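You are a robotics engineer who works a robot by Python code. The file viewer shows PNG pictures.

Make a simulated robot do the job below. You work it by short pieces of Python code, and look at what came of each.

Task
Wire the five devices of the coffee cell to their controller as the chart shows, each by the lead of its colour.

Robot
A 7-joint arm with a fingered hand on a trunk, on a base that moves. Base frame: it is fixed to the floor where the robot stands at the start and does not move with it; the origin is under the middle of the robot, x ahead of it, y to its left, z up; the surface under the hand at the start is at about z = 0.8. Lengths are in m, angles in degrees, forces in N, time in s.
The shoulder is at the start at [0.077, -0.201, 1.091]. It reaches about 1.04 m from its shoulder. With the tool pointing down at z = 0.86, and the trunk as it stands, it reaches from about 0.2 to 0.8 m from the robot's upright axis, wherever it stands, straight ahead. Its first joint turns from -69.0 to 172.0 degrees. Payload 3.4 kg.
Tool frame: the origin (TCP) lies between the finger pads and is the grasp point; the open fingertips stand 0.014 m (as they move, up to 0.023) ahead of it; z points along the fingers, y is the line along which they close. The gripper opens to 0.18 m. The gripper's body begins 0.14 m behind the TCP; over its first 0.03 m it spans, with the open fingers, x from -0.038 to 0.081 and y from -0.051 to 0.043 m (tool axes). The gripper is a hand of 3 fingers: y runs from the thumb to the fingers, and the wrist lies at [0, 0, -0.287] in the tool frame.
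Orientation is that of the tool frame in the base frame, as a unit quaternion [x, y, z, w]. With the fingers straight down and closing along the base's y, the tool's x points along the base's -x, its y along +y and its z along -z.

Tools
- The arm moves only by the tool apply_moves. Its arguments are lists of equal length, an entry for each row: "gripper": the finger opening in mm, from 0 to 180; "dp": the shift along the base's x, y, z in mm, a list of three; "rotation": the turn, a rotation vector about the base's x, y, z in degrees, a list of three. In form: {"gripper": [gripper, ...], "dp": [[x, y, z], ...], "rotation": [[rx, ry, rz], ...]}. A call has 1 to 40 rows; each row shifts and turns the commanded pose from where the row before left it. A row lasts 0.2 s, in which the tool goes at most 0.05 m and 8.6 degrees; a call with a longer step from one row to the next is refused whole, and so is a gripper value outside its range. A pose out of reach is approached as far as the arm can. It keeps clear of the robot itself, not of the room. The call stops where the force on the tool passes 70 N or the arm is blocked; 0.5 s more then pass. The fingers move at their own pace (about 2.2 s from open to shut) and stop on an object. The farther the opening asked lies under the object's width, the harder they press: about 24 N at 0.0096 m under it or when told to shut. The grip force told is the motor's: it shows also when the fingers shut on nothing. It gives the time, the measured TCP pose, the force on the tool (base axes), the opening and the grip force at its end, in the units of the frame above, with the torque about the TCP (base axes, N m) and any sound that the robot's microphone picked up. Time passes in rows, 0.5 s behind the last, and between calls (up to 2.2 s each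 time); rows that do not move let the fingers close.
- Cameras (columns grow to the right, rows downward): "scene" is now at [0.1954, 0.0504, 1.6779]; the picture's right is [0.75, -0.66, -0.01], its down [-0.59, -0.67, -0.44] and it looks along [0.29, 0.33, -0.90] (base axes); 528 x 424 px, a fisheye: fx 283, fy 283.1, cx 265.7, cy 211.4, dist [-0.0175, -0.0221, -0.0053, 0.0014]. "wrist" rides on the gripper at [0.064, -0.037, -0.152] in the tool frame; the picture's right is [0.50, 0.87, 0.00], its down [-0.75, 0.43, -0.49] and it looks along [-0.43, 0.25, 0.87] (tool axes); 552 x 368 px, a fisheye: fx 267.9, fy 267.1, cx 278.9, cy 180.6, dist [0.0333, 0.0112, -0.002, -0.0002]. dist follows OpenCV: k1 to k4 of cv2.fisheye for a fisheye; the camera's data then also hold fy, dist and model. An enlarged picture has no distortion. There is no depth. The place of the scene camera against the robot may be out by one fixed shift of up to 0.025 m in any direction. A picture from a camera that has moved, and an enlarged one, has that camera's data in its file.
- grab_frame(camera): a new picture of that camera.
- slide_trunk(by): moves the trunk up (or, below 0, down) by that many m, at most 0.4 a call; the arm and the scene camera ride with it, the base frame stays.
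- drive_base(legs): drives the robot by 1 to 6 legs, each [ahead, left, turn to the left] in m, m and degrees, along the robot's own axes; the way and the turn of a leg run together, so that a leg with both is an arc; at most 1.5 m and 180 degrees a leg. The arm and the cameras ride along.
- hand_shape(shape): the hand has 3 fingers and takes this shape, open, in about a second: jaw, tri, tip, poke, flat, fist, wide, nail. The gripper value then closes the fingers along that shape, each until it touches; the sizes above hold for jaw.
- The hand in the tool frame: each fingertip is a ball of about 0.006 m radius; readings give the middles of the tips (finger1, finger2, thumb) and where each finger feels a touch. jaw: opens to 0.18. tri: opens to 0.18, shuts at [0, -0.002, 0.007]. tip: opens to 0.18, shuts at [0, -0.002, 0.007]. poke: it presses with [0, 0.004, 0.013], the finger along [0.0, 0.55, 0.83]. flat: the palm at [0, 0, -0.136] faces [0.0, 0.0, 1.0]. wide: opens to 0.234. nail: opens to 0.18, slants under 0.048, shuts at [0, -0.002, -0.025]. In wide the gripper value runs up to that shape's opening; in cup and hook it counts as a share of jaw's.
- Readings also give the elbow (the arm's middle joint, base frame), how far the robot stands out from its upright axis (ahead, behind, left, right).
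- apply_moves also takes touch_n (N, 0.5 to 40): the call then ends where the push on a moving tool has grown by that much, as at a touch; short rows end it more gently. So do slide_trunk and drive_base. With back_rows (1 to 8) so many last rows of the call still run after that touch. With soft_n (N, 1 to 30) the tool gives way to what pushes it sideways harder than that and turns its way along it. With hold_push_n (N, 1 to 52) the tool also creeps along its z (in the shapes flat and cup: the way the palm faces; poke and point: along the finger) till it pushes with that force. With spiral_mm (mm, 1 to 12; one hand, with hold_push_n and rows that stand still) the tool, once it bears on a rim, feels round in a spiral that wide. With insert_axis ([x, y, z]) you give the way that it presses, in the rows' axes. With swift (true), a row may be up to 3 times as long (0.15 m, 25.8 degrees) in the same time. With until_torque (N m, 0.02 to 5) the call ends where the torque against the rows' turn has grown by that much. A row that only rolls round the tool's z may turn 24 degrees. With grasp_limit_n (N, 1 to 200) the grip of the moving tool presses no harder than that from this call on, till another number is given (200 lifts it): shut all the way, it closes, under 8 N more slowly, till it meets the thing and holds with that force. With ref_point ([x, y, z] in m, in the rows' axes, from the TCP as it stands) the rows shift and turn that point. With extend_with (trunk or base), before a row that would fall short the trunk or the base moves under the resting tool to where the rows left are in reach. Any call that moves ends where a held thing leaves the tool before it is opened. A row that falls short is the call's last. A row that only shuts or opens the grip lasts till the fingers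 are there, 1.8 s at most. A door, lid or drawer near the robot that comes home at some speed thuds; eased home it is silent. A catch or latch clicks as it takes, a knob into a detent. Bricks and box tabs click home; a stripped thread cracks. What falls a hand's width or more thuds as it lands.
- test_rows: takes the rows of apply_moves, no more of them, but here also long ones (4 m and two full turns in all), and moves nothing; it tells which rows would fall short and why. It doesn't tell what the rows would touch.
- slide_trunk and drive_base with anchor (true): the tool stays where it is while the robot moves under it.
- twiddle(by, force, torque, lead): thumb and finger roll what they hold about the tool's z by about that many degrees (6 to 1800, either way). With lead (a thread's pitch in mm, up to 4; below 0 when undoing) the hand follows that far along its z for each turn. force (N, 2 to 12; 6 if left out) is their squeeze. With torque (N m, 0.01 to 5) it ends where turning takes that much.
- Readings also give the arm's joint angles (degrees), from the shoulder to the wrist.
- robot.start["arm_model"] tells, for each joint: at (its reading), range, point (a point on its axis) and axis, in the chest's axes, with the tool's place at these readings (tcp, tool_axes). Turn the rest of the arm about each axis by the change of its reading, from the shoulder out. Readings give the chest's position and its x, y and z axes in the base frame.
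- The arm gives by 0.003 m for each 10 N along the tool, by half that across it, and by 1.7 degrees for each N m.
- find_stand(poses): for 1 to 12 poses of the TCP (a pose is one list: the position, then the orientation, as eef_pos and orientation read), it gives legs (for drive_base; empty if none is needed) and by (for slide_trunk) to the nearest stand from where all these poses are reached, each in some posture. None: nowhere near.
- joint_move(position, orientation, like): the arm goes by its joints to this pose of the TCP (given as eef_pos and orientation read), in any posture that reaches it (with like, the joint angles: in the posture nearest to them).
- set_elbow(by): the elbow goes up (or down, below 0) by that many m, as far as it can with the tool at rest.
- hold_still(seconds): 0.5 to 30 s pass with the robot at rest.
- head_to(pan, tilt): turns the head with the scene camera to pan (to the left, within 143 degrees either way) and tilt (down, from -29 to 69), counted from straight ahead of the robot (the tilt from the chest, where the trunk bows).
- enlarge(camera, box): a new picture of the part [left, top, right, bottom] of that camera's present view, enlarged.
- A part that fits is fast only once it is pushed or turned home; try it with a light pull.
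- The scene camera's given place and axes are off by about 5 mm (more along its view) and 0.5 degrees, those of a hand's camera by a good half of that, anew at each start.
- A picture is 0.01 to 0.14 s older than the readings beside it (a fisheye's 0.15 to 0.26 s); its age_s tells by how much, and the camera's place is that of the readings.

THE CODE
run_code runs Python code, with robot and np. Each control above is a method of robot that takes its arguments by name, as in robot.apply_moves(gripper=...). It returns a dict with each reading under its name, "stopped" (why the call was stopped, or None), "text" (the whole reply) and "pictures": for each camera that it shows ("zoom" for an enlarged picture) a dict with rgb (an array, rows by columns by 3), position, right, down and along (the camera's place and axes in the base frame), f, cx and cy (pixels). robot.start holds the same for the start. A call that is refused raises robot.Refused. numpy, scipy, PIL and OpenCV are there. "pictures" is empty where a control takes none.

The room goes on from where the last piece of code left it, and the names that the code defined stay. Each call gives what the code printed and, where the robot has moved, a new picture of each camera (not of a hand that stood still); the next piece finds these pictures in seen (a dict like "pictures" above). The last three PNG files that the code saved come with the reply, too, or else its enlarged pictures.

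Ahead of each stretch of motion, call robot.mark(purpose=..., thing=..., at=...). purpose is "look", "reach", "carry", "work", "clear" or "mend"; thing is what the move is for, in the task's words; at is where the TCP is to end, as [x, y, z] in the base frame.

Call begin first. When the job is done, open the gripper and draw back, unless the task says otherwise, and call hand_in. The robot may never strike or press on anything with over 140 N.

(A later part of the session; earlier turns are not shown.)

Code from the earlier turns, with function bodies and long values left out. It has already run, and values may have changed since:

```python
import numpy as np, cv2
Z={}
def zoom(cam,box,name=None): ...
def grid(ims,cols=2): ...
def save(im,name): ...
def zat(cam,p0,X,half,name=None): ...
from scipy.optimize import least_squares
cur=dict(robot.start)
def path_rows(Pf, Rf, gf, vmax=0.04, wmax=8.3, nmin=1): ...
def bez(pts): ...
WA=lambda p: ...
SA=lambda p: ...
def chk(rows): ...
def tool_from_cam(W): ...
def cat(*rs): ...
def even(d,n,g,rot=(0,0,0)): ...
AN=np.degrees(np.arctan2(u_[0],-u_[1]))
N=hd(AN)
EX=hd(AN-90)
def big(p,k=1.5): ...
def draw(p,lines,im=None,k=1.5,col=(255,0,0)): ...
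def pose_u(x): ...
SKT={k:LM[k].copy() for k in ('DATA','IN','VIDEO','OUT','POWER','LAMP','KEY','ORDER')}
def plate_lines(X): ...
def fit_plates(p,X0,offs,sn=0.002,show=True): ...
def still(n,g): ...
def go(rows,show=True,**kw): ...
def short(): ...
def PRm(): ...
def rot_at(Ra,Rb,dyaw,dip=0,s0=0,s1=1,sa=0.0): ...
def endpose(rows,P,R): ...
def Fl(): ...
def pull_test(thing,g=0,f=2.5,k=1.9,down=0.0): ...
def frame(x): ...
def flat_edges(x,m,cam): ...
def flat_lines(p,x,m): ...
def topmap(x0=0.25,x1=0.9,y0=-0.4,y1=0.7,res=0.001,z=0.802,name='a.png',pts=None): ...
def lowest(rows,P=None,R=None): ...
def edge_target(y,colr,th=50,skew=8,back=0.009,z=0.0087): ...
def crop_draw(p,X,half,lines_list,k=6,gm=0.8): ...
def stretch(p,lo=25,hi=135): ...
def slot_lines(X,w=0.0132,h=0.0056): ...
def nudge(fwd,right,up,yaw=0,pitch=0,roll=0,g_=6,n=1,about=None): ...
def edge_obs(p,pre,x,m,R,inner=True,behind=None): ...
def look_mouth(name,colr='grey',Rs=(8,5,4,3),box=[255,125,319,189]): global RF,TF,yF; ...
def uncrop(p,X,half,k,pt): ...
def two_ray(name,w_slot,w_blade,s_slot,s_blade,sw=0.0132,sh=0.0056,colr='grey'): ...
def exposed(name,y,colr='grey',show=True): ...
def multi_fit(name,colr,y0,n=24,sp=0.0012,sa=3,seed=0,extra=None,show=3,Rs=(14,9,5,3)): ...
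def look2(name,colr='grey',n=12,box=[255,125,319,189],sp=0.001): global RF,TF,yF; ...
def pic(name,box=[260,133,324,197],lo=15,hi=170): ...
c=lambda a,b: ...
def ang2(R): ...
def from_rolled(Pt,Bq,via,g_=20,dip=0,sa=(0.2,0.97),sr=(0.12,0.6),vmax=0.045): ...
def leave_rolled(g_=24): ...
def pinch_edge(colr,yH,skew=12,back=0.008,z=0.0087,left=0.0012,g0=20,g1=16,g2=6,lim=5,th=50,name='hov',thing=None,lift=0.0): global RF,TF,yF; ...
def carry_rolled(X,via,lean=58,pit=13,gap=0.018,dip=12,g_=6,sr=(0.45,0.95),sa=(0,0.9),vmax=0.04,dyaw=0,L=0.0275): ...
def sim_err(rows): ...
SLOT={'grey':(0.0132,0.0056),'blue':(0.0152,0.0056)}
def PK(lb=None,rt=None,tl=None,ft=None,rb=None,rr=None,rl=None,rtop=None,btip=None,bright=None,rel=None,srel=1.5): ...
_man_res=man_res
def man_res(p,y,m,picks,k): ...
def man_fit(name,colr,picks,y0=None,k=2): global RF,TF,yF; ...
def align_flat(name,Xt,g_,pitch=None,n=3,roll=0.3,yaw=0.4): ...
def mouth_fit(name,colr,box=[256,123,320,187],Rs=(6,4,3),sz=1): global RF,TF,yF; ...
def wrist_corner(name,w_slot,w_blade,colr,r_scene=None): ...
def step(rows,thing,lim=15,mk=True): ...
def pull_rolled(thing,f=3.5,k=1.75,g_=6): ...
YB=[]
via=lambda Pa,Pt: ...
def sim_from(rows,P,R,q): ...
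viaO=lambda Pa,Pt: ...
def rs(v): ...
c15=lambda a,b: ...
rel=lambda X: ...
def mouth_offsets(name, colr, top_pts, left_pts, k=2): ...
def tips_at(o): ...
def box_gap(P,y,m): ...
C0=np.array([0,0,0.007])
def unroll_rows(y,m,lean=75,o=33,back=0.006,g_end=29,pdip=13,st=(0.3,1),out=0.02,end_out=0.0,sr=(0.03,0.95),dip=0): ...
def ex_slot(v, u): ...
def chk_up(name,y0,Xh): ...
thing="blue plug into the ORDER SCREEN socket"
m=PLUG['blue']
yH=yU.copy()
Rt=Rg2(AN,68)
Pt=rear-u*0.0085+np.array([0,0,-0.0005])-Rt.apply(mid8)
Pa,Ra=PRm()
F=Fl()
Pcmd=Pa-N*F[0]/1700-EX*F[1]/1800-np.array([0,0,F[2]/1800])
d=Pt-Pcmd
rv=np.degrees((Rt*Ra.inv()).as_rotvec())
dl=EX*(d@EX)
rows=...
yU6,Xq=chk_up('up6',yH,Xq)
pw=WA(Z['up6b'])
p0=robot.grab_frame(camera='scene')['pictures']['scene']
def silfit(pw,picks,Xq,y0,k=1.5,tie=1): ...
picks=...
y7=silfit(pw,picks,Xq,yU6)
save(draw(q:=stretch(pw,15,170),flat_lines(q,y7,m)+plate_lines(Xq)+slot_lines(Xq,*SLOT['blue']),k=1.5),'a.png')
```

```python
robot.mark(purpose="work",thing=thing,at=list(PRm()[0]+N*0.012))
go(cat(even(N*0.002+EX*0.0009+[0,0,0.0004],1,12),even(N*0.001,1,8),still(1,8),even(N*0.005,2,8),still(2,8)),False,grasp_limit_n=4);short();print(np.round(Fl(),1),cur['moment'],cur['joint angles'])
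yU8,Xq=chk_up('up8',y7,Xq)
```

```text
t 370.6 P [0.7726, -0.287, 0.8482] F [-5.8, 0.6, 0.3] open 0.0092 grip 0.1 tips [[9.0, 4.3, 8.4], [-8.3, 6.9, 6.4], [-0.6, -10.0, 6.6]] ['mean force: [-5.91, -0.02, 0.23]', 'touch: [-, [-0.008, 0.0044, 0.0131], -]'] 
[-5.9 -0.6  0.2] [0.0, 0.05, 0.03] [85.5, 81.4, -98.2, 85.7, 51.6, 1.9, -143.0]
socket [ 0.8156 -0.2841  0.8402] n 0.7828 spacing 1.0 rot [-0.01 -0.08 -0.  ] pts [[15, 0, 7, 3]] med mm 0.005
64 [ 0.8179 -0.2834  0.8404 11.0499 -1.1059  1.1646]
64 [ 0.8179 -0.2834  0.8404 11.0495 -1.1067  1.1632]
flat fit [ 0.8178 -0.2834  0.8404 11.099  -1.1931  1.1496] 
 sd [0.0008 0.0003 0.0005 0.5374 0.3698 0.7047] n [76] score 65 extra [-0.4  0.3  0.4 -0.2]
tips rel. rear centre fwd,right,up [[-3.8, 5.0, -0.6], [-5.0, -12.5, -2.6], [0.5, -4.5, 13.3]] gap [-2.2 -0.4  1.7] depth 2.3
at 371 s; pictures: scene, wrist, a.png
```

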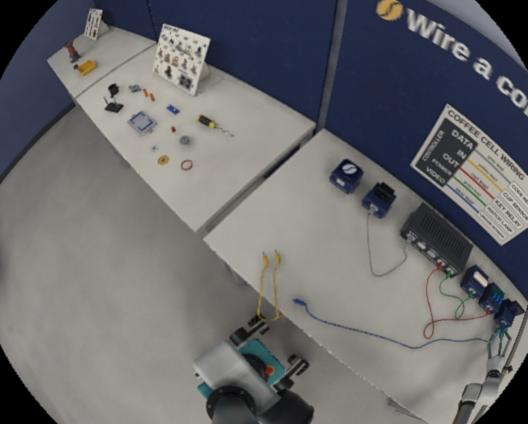

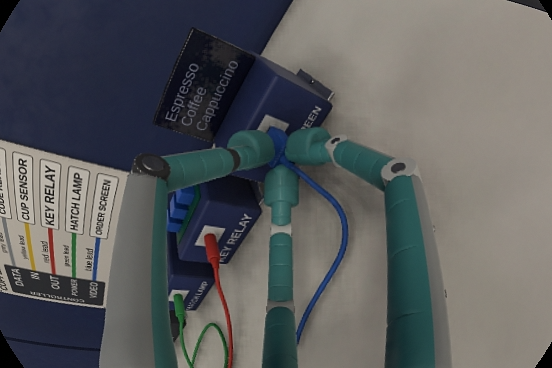

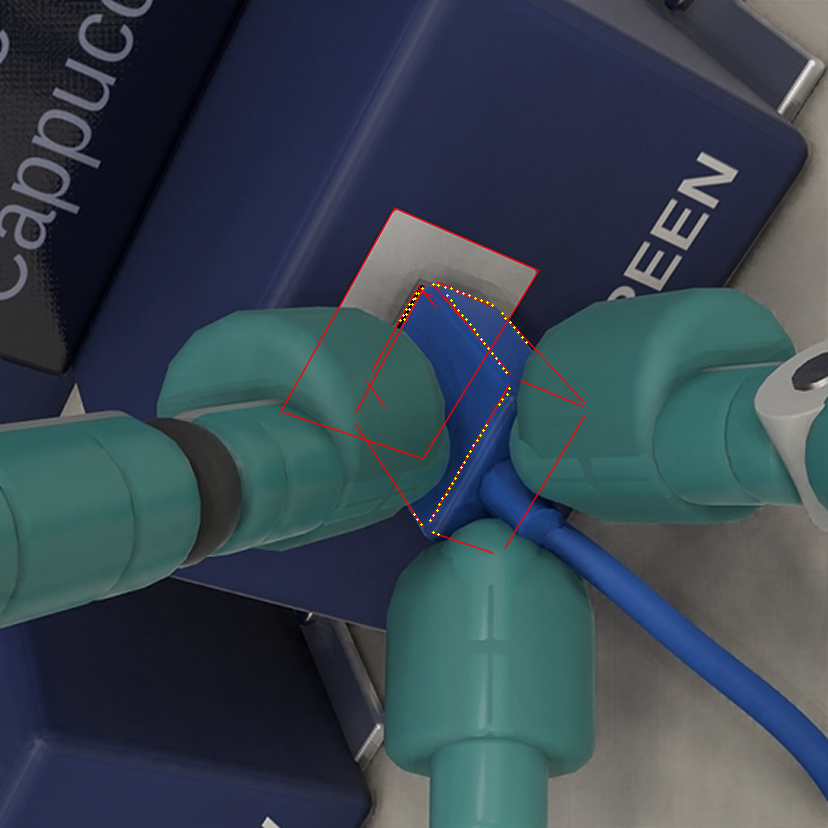

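```python
Z['up8b']=zoom('wrist',[250,116,314,180]);pw=WA(Z['up8b']);q=stretch(pw,15,170)
Pc,Rc=tool_from_cam(Z['up8b']);T=Pc+Rc.apply(np.array(cur['fingertips']))
cr=[np.array([t+0.006*(np.cos(a)*np.array(pw['right'])+np.sin(a)*np.array(pw['down'])) for a in np.linspace(0,6.283,30)]) for t in T]
save(grid([big(q,1.5),draw(q,flat_lines(q,yU8,m)+plate_lines(Xq)+cr,k=1.5)]),'a.png')
p0=robot.grab_frame(camera='scene')['pictures']['scene'];Z['sup8']=zat('scene',p0,Xq-N*0.02,30);q=stretch(SA(Z['sup8']),20,170)
save(crop_draw(q,Xq-N*0.022,60,[],k=7,gm=1)[0],'c.png')
```

```text
at 371 s; pictures: a.png, c.png
```

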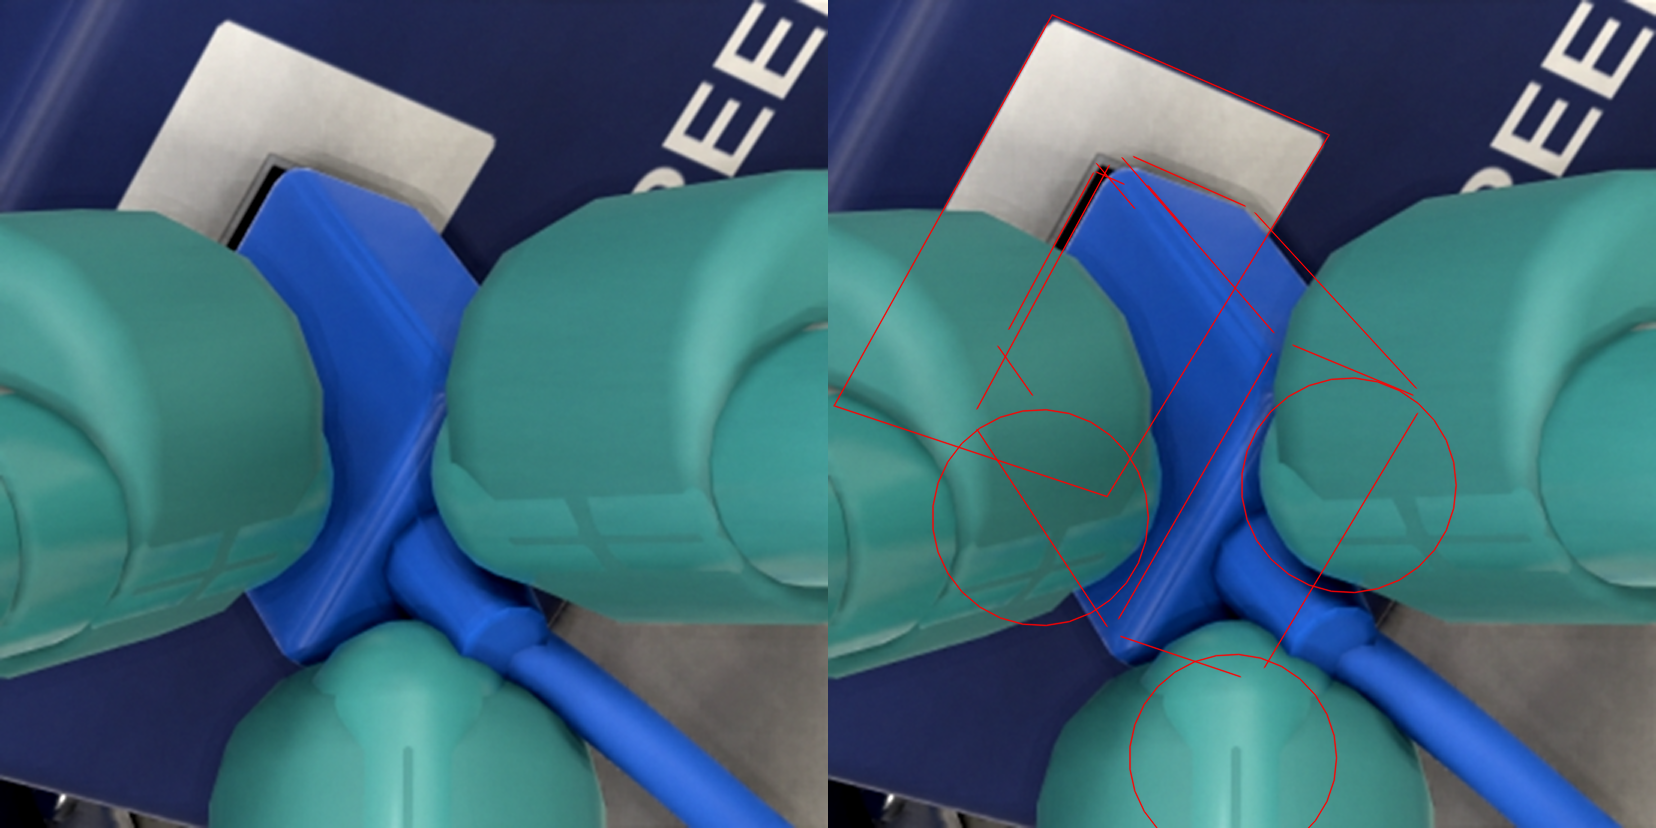

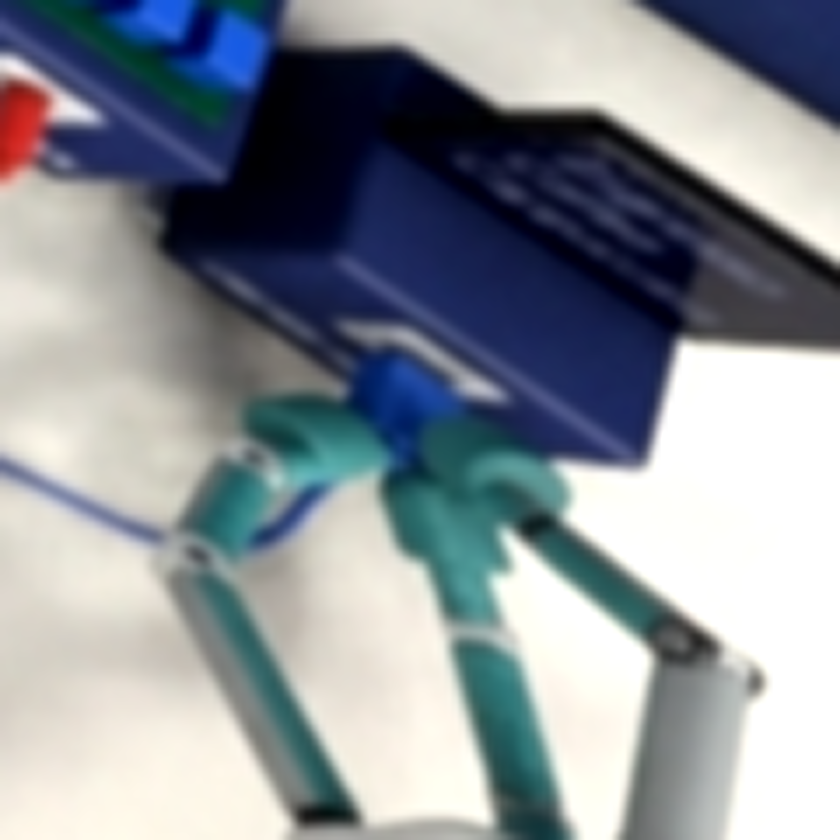

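```python
picks=[((1,1,1),[(273,185),(240,249)],0.7),((2,1,-1),[(320,173),(400,204)],0.7),((0,-1,-1),[(428,220),(476,284)],0.7),((2,-1,1),[(303,664)],1.5),((0,1,1),[(250,600),(282,649)],0.7),((1,1,-1),[(425,420),(315,620)],3)]
Xq3,_=fit_plates(pw,Xq,(0,),sn=0.0005)
y9=silfit(pw,picks,Xq3,yU8)
def tips_rel(y,name):
    u,s_,up=frame(y);Pc,Rc=tool_from_cam(Z[name]);rear=y[:3]-u*(m['pin']+m['L']);T=Pc+Rc.apply(np.array(cur['fingertips']))
    print('tips rel. rear centre fwd,right,up',np.round(np.stack([(T-rear)@u,-(T-rear)@s_,(T-rear)@up],-1)*1000,1).tolist())
    c0=Pc+Rc.apply(C0);print('C0 rel rear',np.round([(c0-rear)@u*1000,-(c0-rear)@s_*1000,(c0-rear)@up*1000],1))
    return c0
c0=tips_rel(y9,'up8b');print('C0 rel hole',np.round([(c0-Xq3)@N*1000,(c0-Xq3)@EX*1000,(c0-Xq3)[2]*1000],1))
save(draw(q:=stretch(pw,15,170),flat_lines(q,y9,m)+plate_lines(Xq3)+slot_lines(Xq3,*SLOT['blue']),k=1.5),'a.png')
```

```text
socket [ 0.8155 -0.2838  0.8402] n 0.7828 spacing 1.0 rot [-0.01 -0.03 -0.01] pts [[15, 0, 7, 3]] med mm 0.005
[ 0.8189 -0.2831  0.8401  7.8249  1.4576 -0.7152] depth 3.5 [ 0.5 -1.   0.5  0.   0.9 -1.9  0.4 -0.8  1.   0.7 -0.7 -0.7 -0.6 -0.4] sd [0.54 0.18 0.29 0.43 0.48 0.57]
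tips rel. rear centre fwd,right,up [[-4.9, 7.2, 1.3], [-7.1, -10.2, -0.1], [-0.5, -2.1, 15.2]]
C0 rel rear [-4.1 -1.7  5.9]
C0 rel hole [-37.1  -0.7   4.7]
at 371 s; pictures: a.png
```

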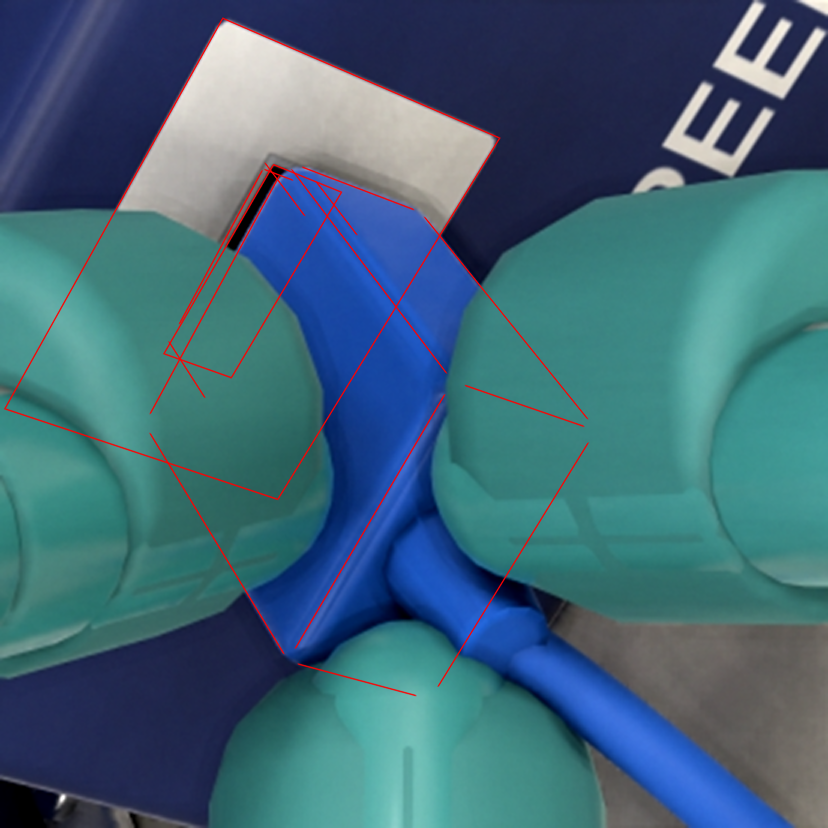

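```python
def st2(fwd,right,up,g_=8,lim=4,n=2,**kw):
    step(cat(nudge(fwd,right,up,g_=g_,n=n,about=C0,**kw),still(2,g_)),thing,lim=lim,mk=False);print(cur['moment'],cur['joint angles'])
st2(5,-0.3,1.0)
pic('up9',[250,116,314,180])
```

```text
t 372.3 P [0.7776, -0.284, 0.8484] F [-12.0, 1.5, 0.1] open 0.009 grip 0.1 tips [[9.9, 5.0, 7.5], [-12.0, 6.5, 8.1], [-0.6, -10.0, 6.6]] ['mean force: [-11.45, 1.63, 0.31]', 'touch: [[0.0068, 0.0062, 0.013], [-0.0124, 0.0039, 0.0132], -]'] 
moved [ 4.6 -3.5 -0.1] F fwd,right,up [-11.2  -2.8   0.3] []
[-0.03, 0.11, 0.12] [87.2, 80.9, -100.2, 85.3, 50.9, 2.1, -142.0]
at 372 s; pictures: scene, wrist, a.png, c.png
```

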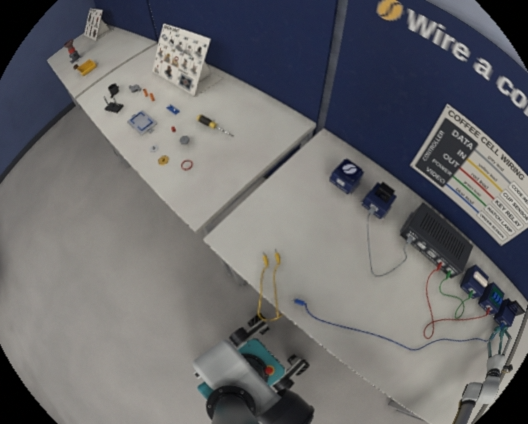

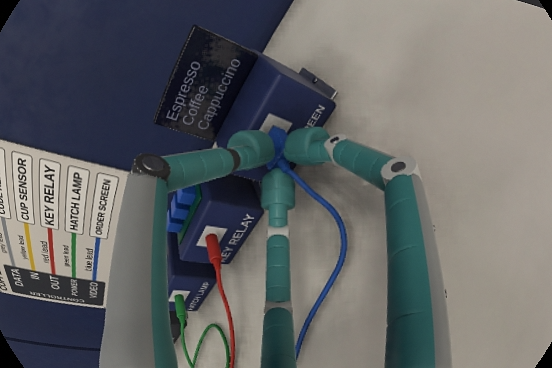

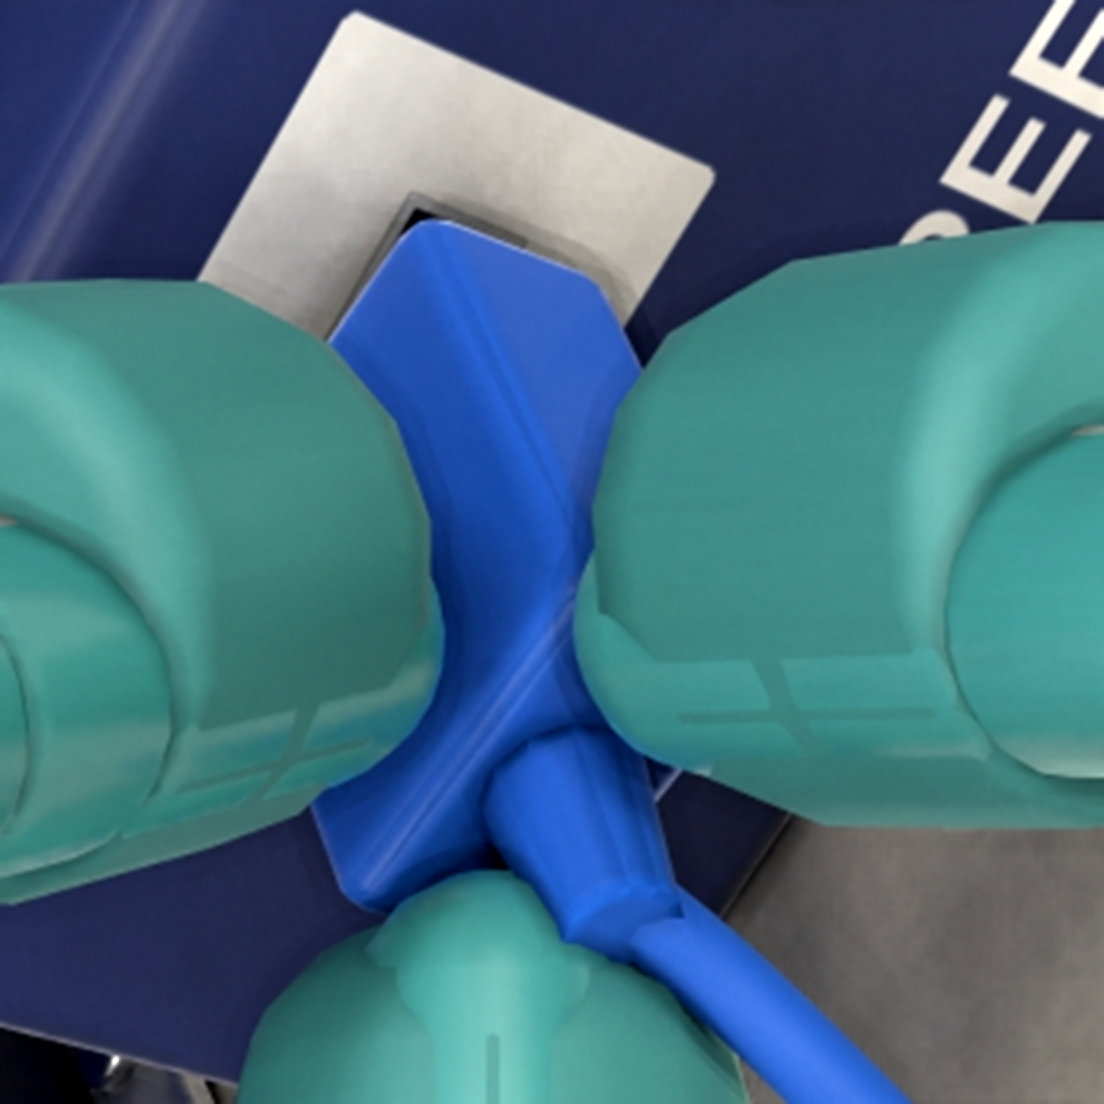

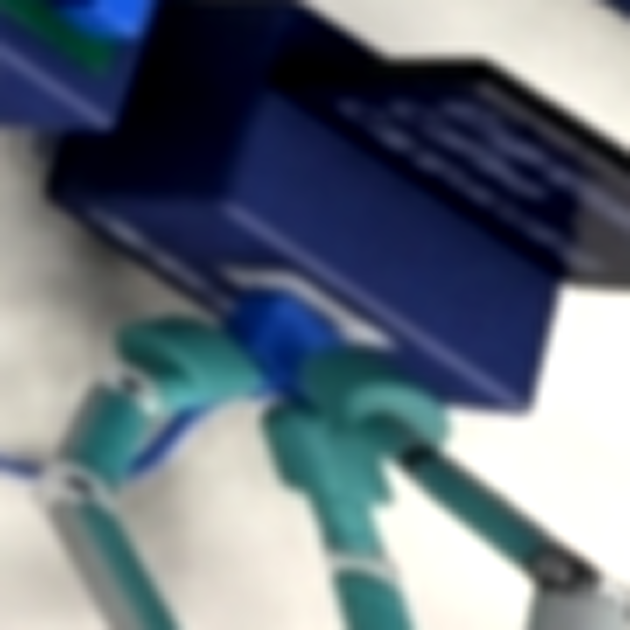

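```python
pw=WA(Z['up9'])
picks=[((1,1,1),[(400,240),(335,335)],0.7),((2,1,-1),[(465,227),(570,268)],0.7),((0,-1,-1),[(605,295),(638,362)],0.7),((2,-1,1),[(372,909)],1.5),((0,1,1),[(316,812),(340,885)],0.7),((1,1,-1),[(560,610),(400,850)],3)]
Xq3,_=fit_plates(pw,Xq3,(0,),sn=0.0005)
y10=silfit(pw,picks,Xq3,y9,k=2)
c0=tips_rel(y10,'up9');print('C0 rel hole',np.round([(c0-Xq3)@N*1000,(c0-Xq3)@EX*1000,(c0-Xq3)[2]*1000],1))
save(draw(q:=stretch(pw,15,170),flat_lines(q,y10,m)+plate_lines(Xq3)+slot_lines(Xq3,*SLOT['blue']),k=1.5),'a.png')
```

```text
socket [ 0.8157 -0.2819  0.8397] n 0.7832 spacing 1.0 rot [-0.04  0.09 -0.03] pts [[14, 0, 7, 4]] med mm 0.009
[ 0.8215 -0.2814  0.8395 -0.4604  0.7948  0.0937] depth 5.9 [-1.  -0.1  0.   0.9 -0.5 -1.4  1.   1.4 -1.1  1.  -1.3 -1.5 -0.7  0. ] sd [0.52 0.16 0.29 0.56 0.47 0.59]
tips rel. rear centre fwd,right,up [[-3.7, 10.9, 0.7], [-6.1, -10.8, -0.9], [0.2, -0.0, 14.9]]
C0 rel rear [-3.3  0.9  5.5]
C0 rel hole [-33.7  -3.3   4.8]
at 372 s; pictures: a.png
```

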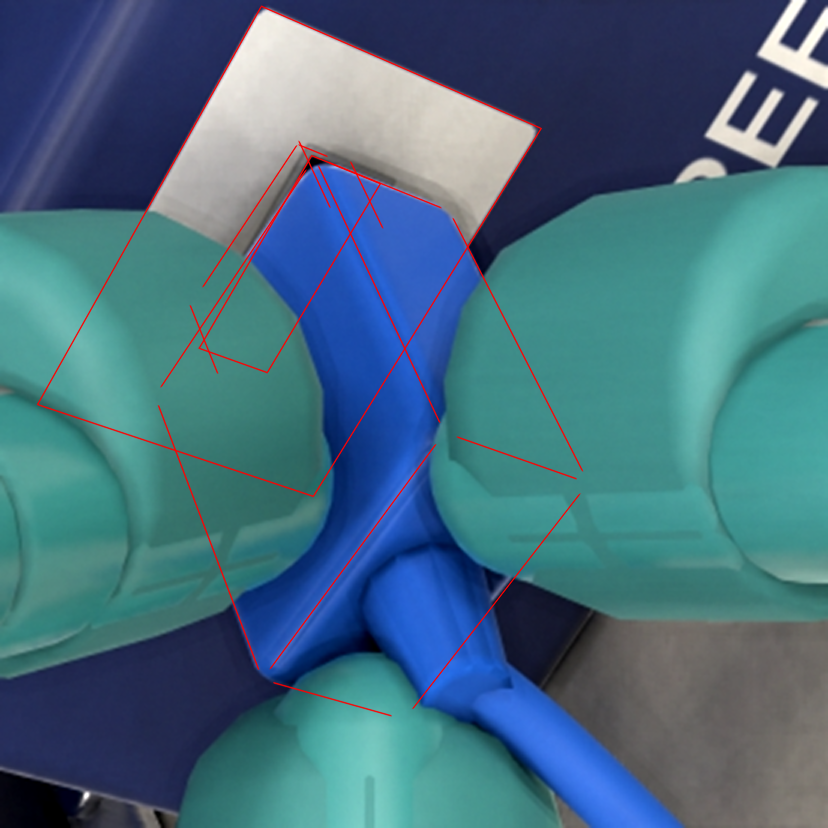

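```python
st2(2,2.3,0.3)
pic('up10',[250,116,314,180])
```

```text
t 373.4 P [0.777, -0.286, 0.8499] F [-14.3, 2.2, 0.6] open 0.0084 grip 0.1 tips [[9.1, 6.2, 7.1], [-8.0, 5.1, 6.9], [-0.6, -10.0, 6.6]] ['mean force: [-13.98, 2.56, 0.02]', 'touch: [[0.0084, 0.0038, 0.0139], [-0.0086, 0.0021, 0.0142], -]', 'heard: snap'] 
moved [0.6 1.9 2.1] F fwd,right,up [-13.7  -4.    0. ] ['heard: snap']
[0.01, 0.11, 0.16] [90.4, 80.5, -104.1, 84.4, 49.9, 3.0, -140.3]
at 373 s; pictures: scene, wrist, a.png, c.png
```

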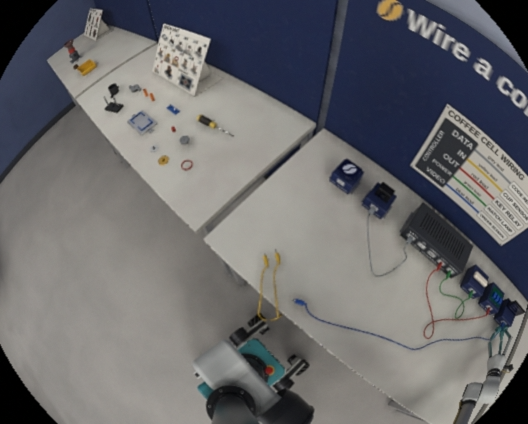

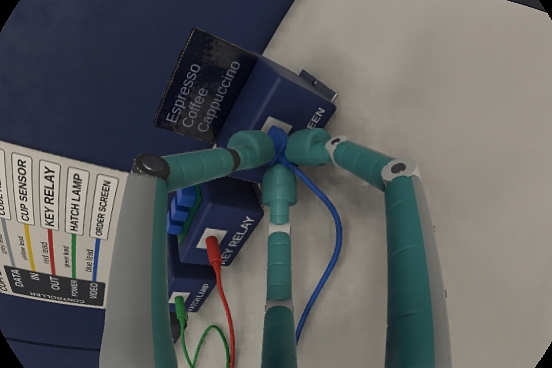

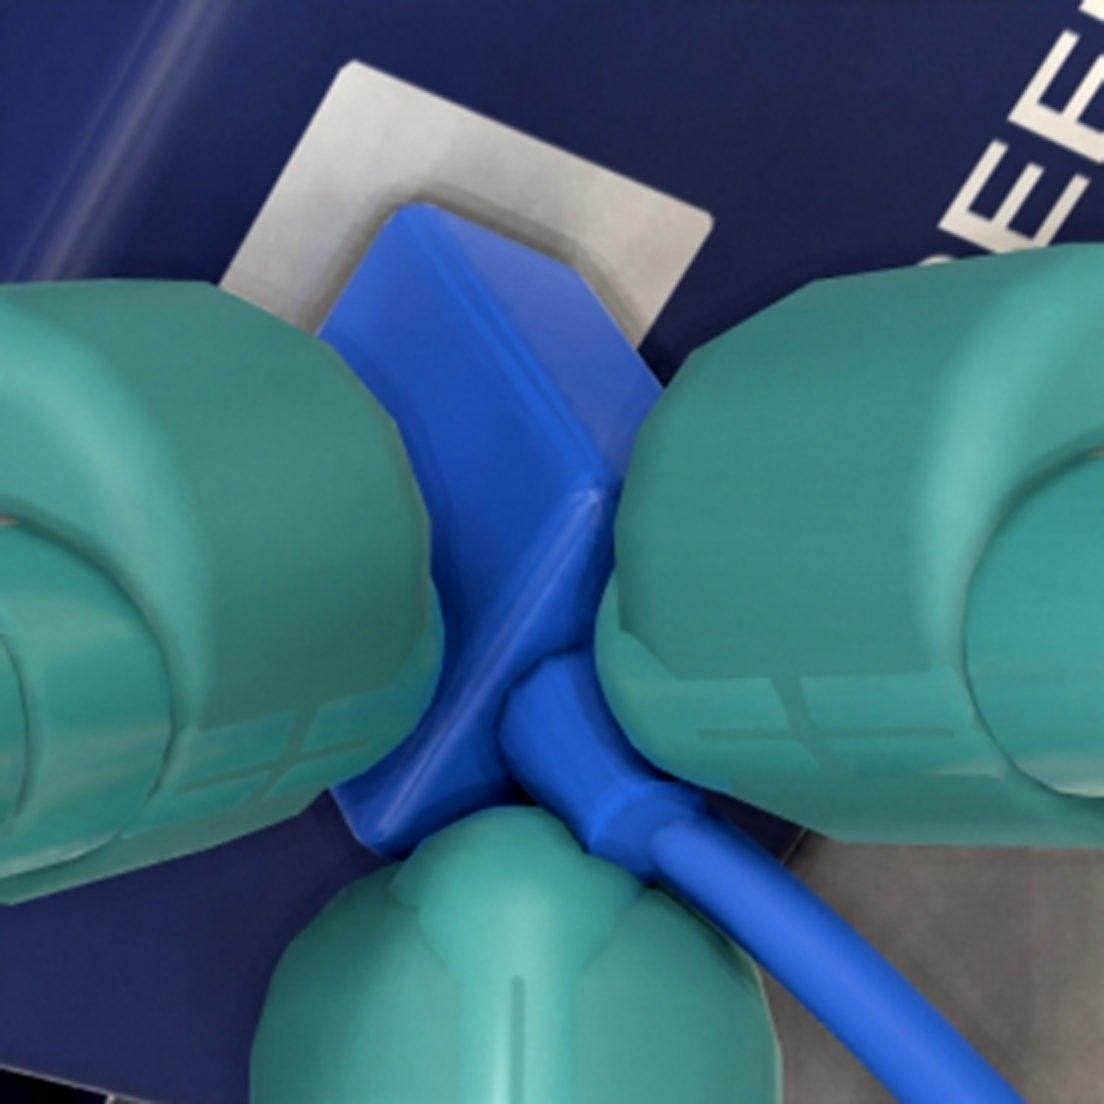

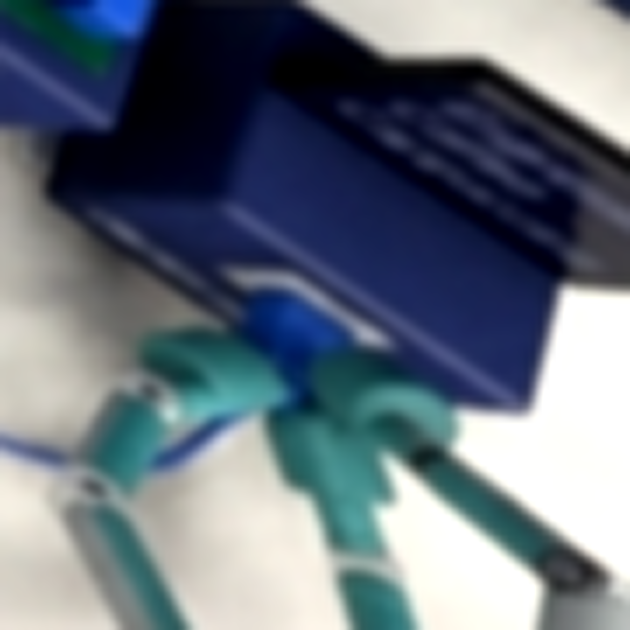

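```python
pw=WA(Z['up10'])
picks=[((1,1,1),[(388,221),(322,328)],0.7),((2,1,-1),[(450,213),(565,262)],0.7),((0,-1,-1),[(585,283),(660,382)],0.7),((2,-1,1),[(385,855)],1.5),((0,1,1),[(334,796),(355,835)],0.7),((1,1,-1),[(580,510),(400,810)],3)]
Xq3,_=fit_plates(pw,Xq3,(0,),sn=0.0005)
y11=silfit(pw,picks,Xq3,y10,k=2)
c0=tips_rel(y11,'up10');print('C0 rel hole',np.round([(c0-Xq3)@N*1000,(c0-Xq3)@EX*1000,(c0-Xq3)[2]*1000],1))
yfl=np.r_[Xq3+N*m['pin'],AN,0,0]
save(draw(q:=stretch(pw,15,170),flat_lines(q,yfl,m)+plate_lines(Xq3),k=1.5),'a.png')
```

```text
socket [ 0.8165 -0.282   0.8419] n 0.7839 spacing 1.0 rot [ 0.    0.1  -0.03] pts [[15, 0, 6, 3]] med mm 0.004
[ 0.8252 -0.281   0.8416  6.781  -0.8898  1.4219] depth 8.7 [-1.  -0.1 -0.2  1.7 -1.8  0.3  1.1 -0.5 -0.2  0.5 -1.5  0.  -0.5  0.7] sd [0.51 0.17 0.3  0.4  0.42 0.52]
tips rel. rear centre fwd,right,up [[-7.1, 6.9, -0.7], [-6.7, -10.2, -0.1], [-1.6, -3.1, 14.3]]
C0 rel rear [-4.8 -2.3  4.9]
C0 rel hole [-32.3  -1.6   5.2]
at 373 s; pictures: a.png
```

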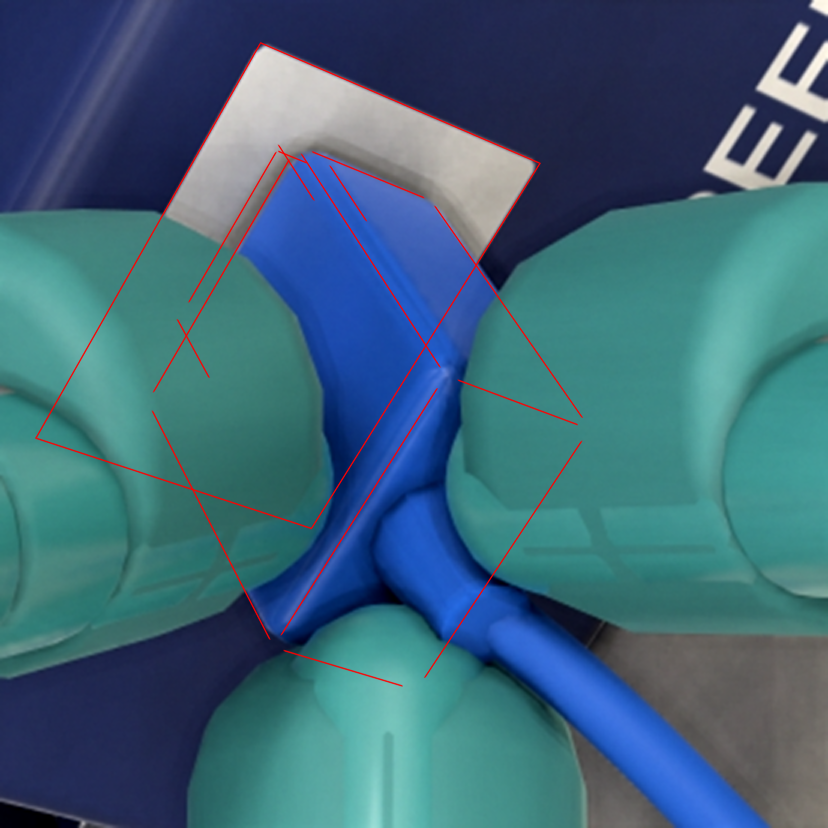

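```python
SKT['ORDER']=Xq3.copy()
robot.mark(purpose="reach",thing="blue plug in the ORDER SCREEN socket, for a light pull",at=list(PRm()[0]+N*0.012-[0,0,0.006]))
go(cat(even(-N*0.009,2,8),even([0,0,-0.002],1,20),even([0,0,-0.003],1,30),still(1,30)),False);short()
Z['q']=zoom('wrist',[205,85,335,215]);Xq4,_=fit_plates(WA(Z['q']),Xq3,(0,),sn=0.0008)
Pc,Rc=tool_from_cam(Z['q']);c0=Pc+Rc.apply(C0);print('C0 rel hole',np.round([(c0-Xq4)@N*1000,(c0-Xq4)@EX*1000,(c0-Xq4)[2]*1000],1),cur['joint angles'])
yfl=np.r_[Xq4+N*m['pin'],AN,0,0]
save(draw(q:=stretch(WA(Z['q']),15,170),flat_lines(q,yfl,m)+plate_lines(Xq4),k=1.5),'a.png')
```

```text
t 374.7 P [0.774, -0.2871, 0.8443] F [-0.1, -0.3, 0.9] open 0.031 grip 0.2 tips [[19.0, 10.7, 7.2], [-18.1, 10.5, 7.0], [0.2, -21.7, 7.0]] [] 
socket [ 0.8159 -0.282   0.8401] n 0.7833 spacing 1.0 rot [ 0.   -0.08  0.  ] pts [[15, 0, 6, 3]] med mm 0.006
C0 rel hole [-35.7   0.7   2. ] [84.3, 81.1, -97.2, 85.1, 51.7, 2.4, -143.3]
at 375 s; pictures: scene, wrist, a.png
```

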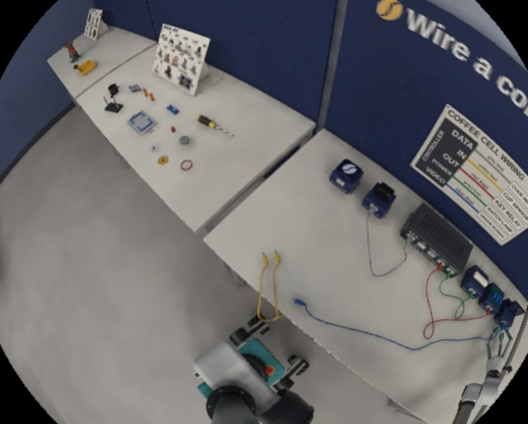

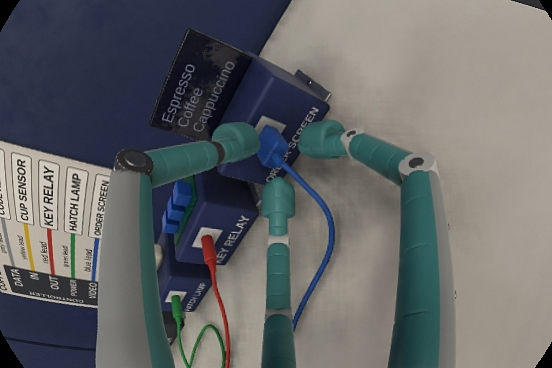

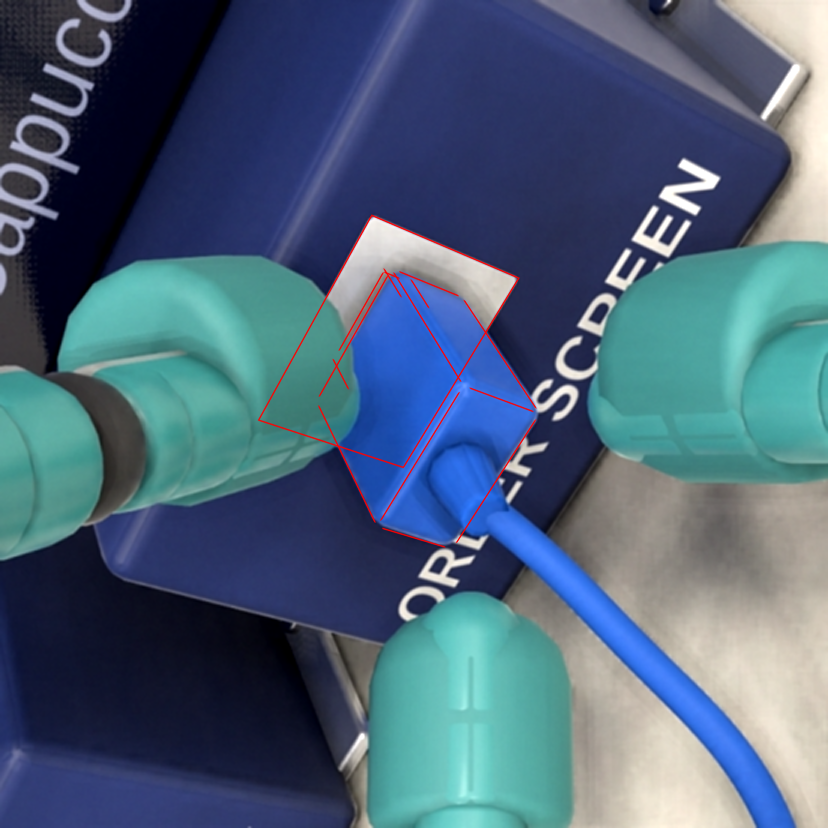

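```python
go(cat(even(N*0.008-EX*0.0007+[0,0,-0.0025],1,30),even(N*0.0075,1,30),still(1,8),still(2,8)),False,grasp_limit_n=5);short();print(np.round(Fl(),1))
pull_test("the blue plug in the ORDER SCREEN socket",8,f=3.5,k=1.75)
print(np.round(Fl(),1))
Z['q']=zoom('wrist',[205,85,335,215]);Xq4,_=fit_plates(WA(Z['q']),Xq4,(0,),sn=0.0008)
yfl=np.r_[Xq4+N*m['pin'],AN,0,0]
save(draw(q:=stretch(WA(Z['q']),15,170),flat_lines(q,yfl,m)+plate_lines(Xq4),k=1.5),'a.png')
```

```text
t 377.2 P [0.7902, -0.2853, 0.8422] F [-0.1, 0.7, -0.1] open 0.0216 grip 5.0 tips [[13.2, 7.1, 6.4], [-14.4, 8.7, 6.6], [-0.1, -12.3, 6.7]] ['mean force: [-0.25, 0.9, 0.05]', 'touch: [[0.0089, 0.0062, 0.0062], [-0.0119, 0.0064, 0.0062], [-0.0009, -0.0072, 0.0075]]'] 
[-0.2 -0.9  0. ]
 t 378.4 P [0.7903, -0.2856, 0.8419] F [3.2, 1.3, 0.1] open 0.0213 grip 4.8 tips [[13.2, 7.1, 6.4], [-15.7, 8.0, 6.7], [-0.6, -13.2, 6.0]] ['mean force: [2.74, 1.0, 0.41]', 'touch: [[0.0093, 0.0061, 0.0055], [-0.0115, 0.0057, 0.0065], [-0.0005, -0.0081, 0.0067]]'] 
pull 2.8 drawn back 2.1 tool moved -0.0
[ 2.8 -0.7  0.4]
socket [ 0.817  -0.2832  0.8405] n 0.7843 spacing 1.0 rot [-0.02  0.06 -0.01] pts [[15, 0, 3, 4]] med mm 0.005
at 378 s; pictures: scene, wrist, a.png
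```

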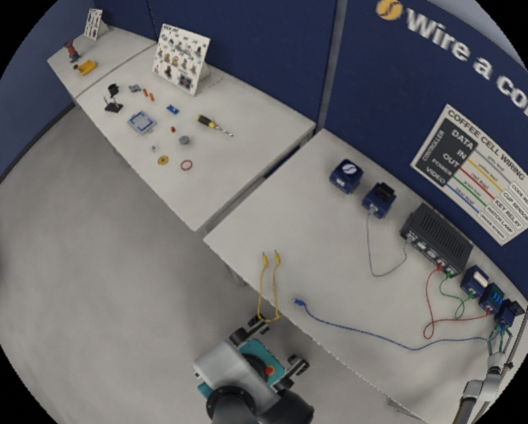

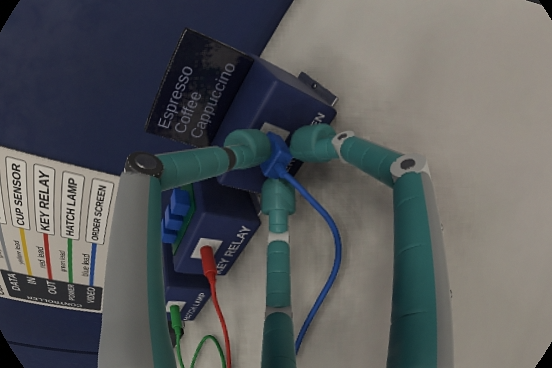

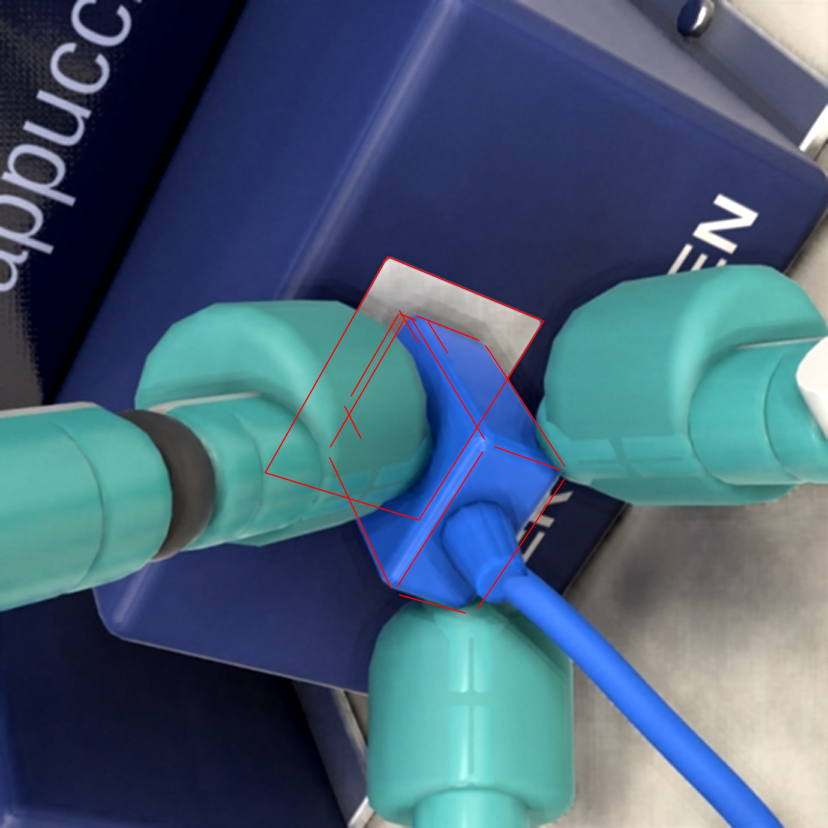

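```python
topmap(x0=0.2,x1=0.9,y0=-0.4,y1=0.7,name='a.png')
p0=robot.grab_frame(camera='scene')['pictures']['scene'];Z['sB']=zat('scene',p0,YB[1][:3],30);q=stretch(SA(Z['sB']),20,190)
save(draw(q,flat_lines(q,YB[1],m),k=1.5),'b.png')
```

```text
at 378 s; pictures: a.png, b.png
```

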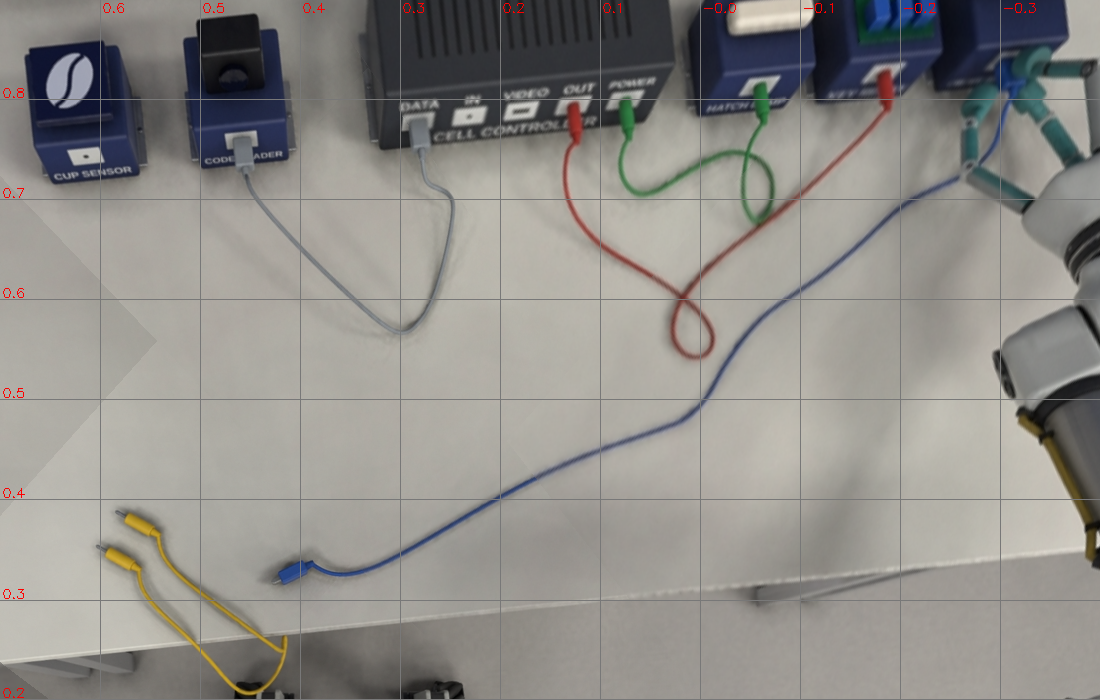

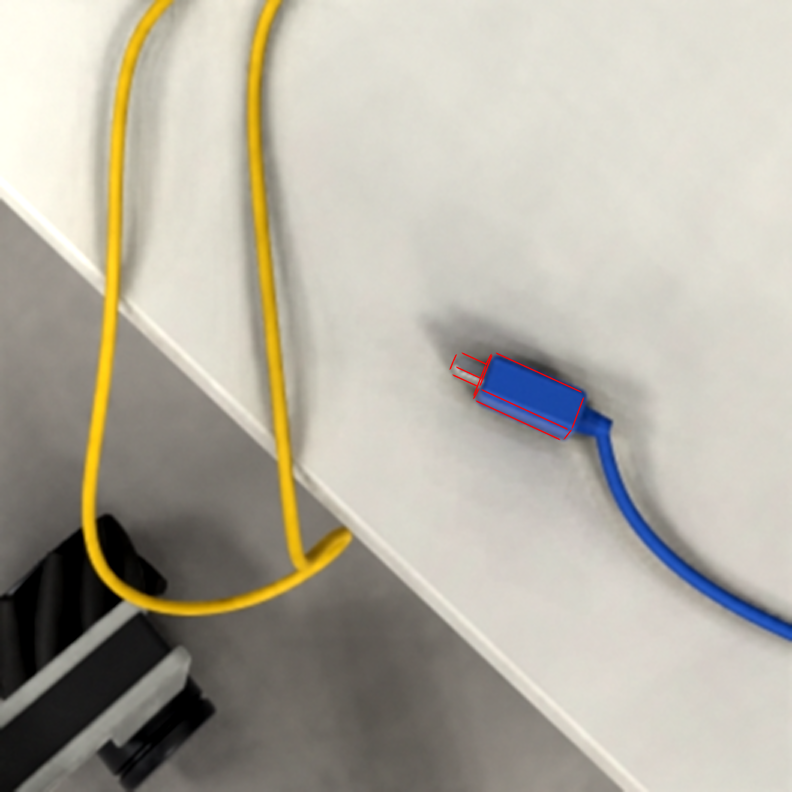

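```python
colr='blue';yB=YB[1]
Pt,Rt=edge_target(yB,colr,skew=12,back=0.008,z=0.0078+0.022)
pre=cat(even(N*0.001,1,18),still(1,30),even(-N*0.014+[0,0,0.001],1,30),even(-N*0.02+[0,0,0.008],1,30))
Pa,Ra=endpose(pre,*PRm())
for dip in (0,10,18):
  for sa in (0.0,0.2):
    rows=cat(pre,path_rows(bez([Pa,Pa-N*0.10+[0,0.03,0.09],Pt+[0.06,-0.08,0.12],Pt]),rot_at(Ra,Rt,120,dip,0,0.95,sa),lambda s:30 if s<0.2 else 21,0.047),still(1,21))
    print(dip,sa,end=' ');chk(rows);e=sim_err(rows);print(e[:,0].max(),e[[8,14,20,-1]].tolist(),round(lowest(rows)[5:].min()*1000))
```

```text
0 0.0 27 rows: every row is in reach
0 [[0, 99, 89, -108, 78, -14, 43, -91], [0, 95, 93, -96, 103, -33, 58, -83], [0, 92, 70, -92, 120, -47, 57, -72], [0, 88, 44, -93, 116, -57, 58, -70]] 22
0 0.2 27 rows: every row is in reach
0 [[0, 40, 103, -52, 115, 67, -2, -155], [0, 10, 124, -38, 127, 28, 33, -131], [0, -28, 130, 11, 133, 1, 33, -117], [0, -54, 146, 38, 123, -15, 35, -108]] 22
10 0.0 28 rows: every row is in reach
0 [[0, 108, 87, -113, 73, -28, 45, -76], [0, 105, 91, -98, 100, -45, 62, -70], [0, 98, 74, -94, 120, -50, 59, -67], [0, 88, 44, -94, 116, -57, 58, -70]] 22
10 0.2 27 rows: every row is in reach
0 [[0, 122, 95, -117, 93, -67, 33, -31], [0, 111, 95, -103, 113, -55, 53, -53], [0, 100, 68, -98, 124, -53, 53, -63], [0, 90, 44, -96, 116, -56, 57, -71]] 22
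18 0.0 28 rows: every row is in reach
0 [[0, 113, 84, -116, 70, -37, 47, -68], [0, 111, 88, -99, 99, -54, 68, -61], [0, 102, 72, -95, 120, -54, 61, -61], [0, 88, 44, -94, 116, -57, 58, -70]] 22
18 0.2 28 rows: every row is in reach
0 [[0, 127, 91, -119, 89, -75, 41, -22], [0, 115, 92, -102, 110, -63, 60, -42], [0, 103, 72, -97, 125, -57, 56, -55], [0, 89, 44, -94, 116, -57, 58, -71]] 22
at 378 s; pictures: scene, wrist
```

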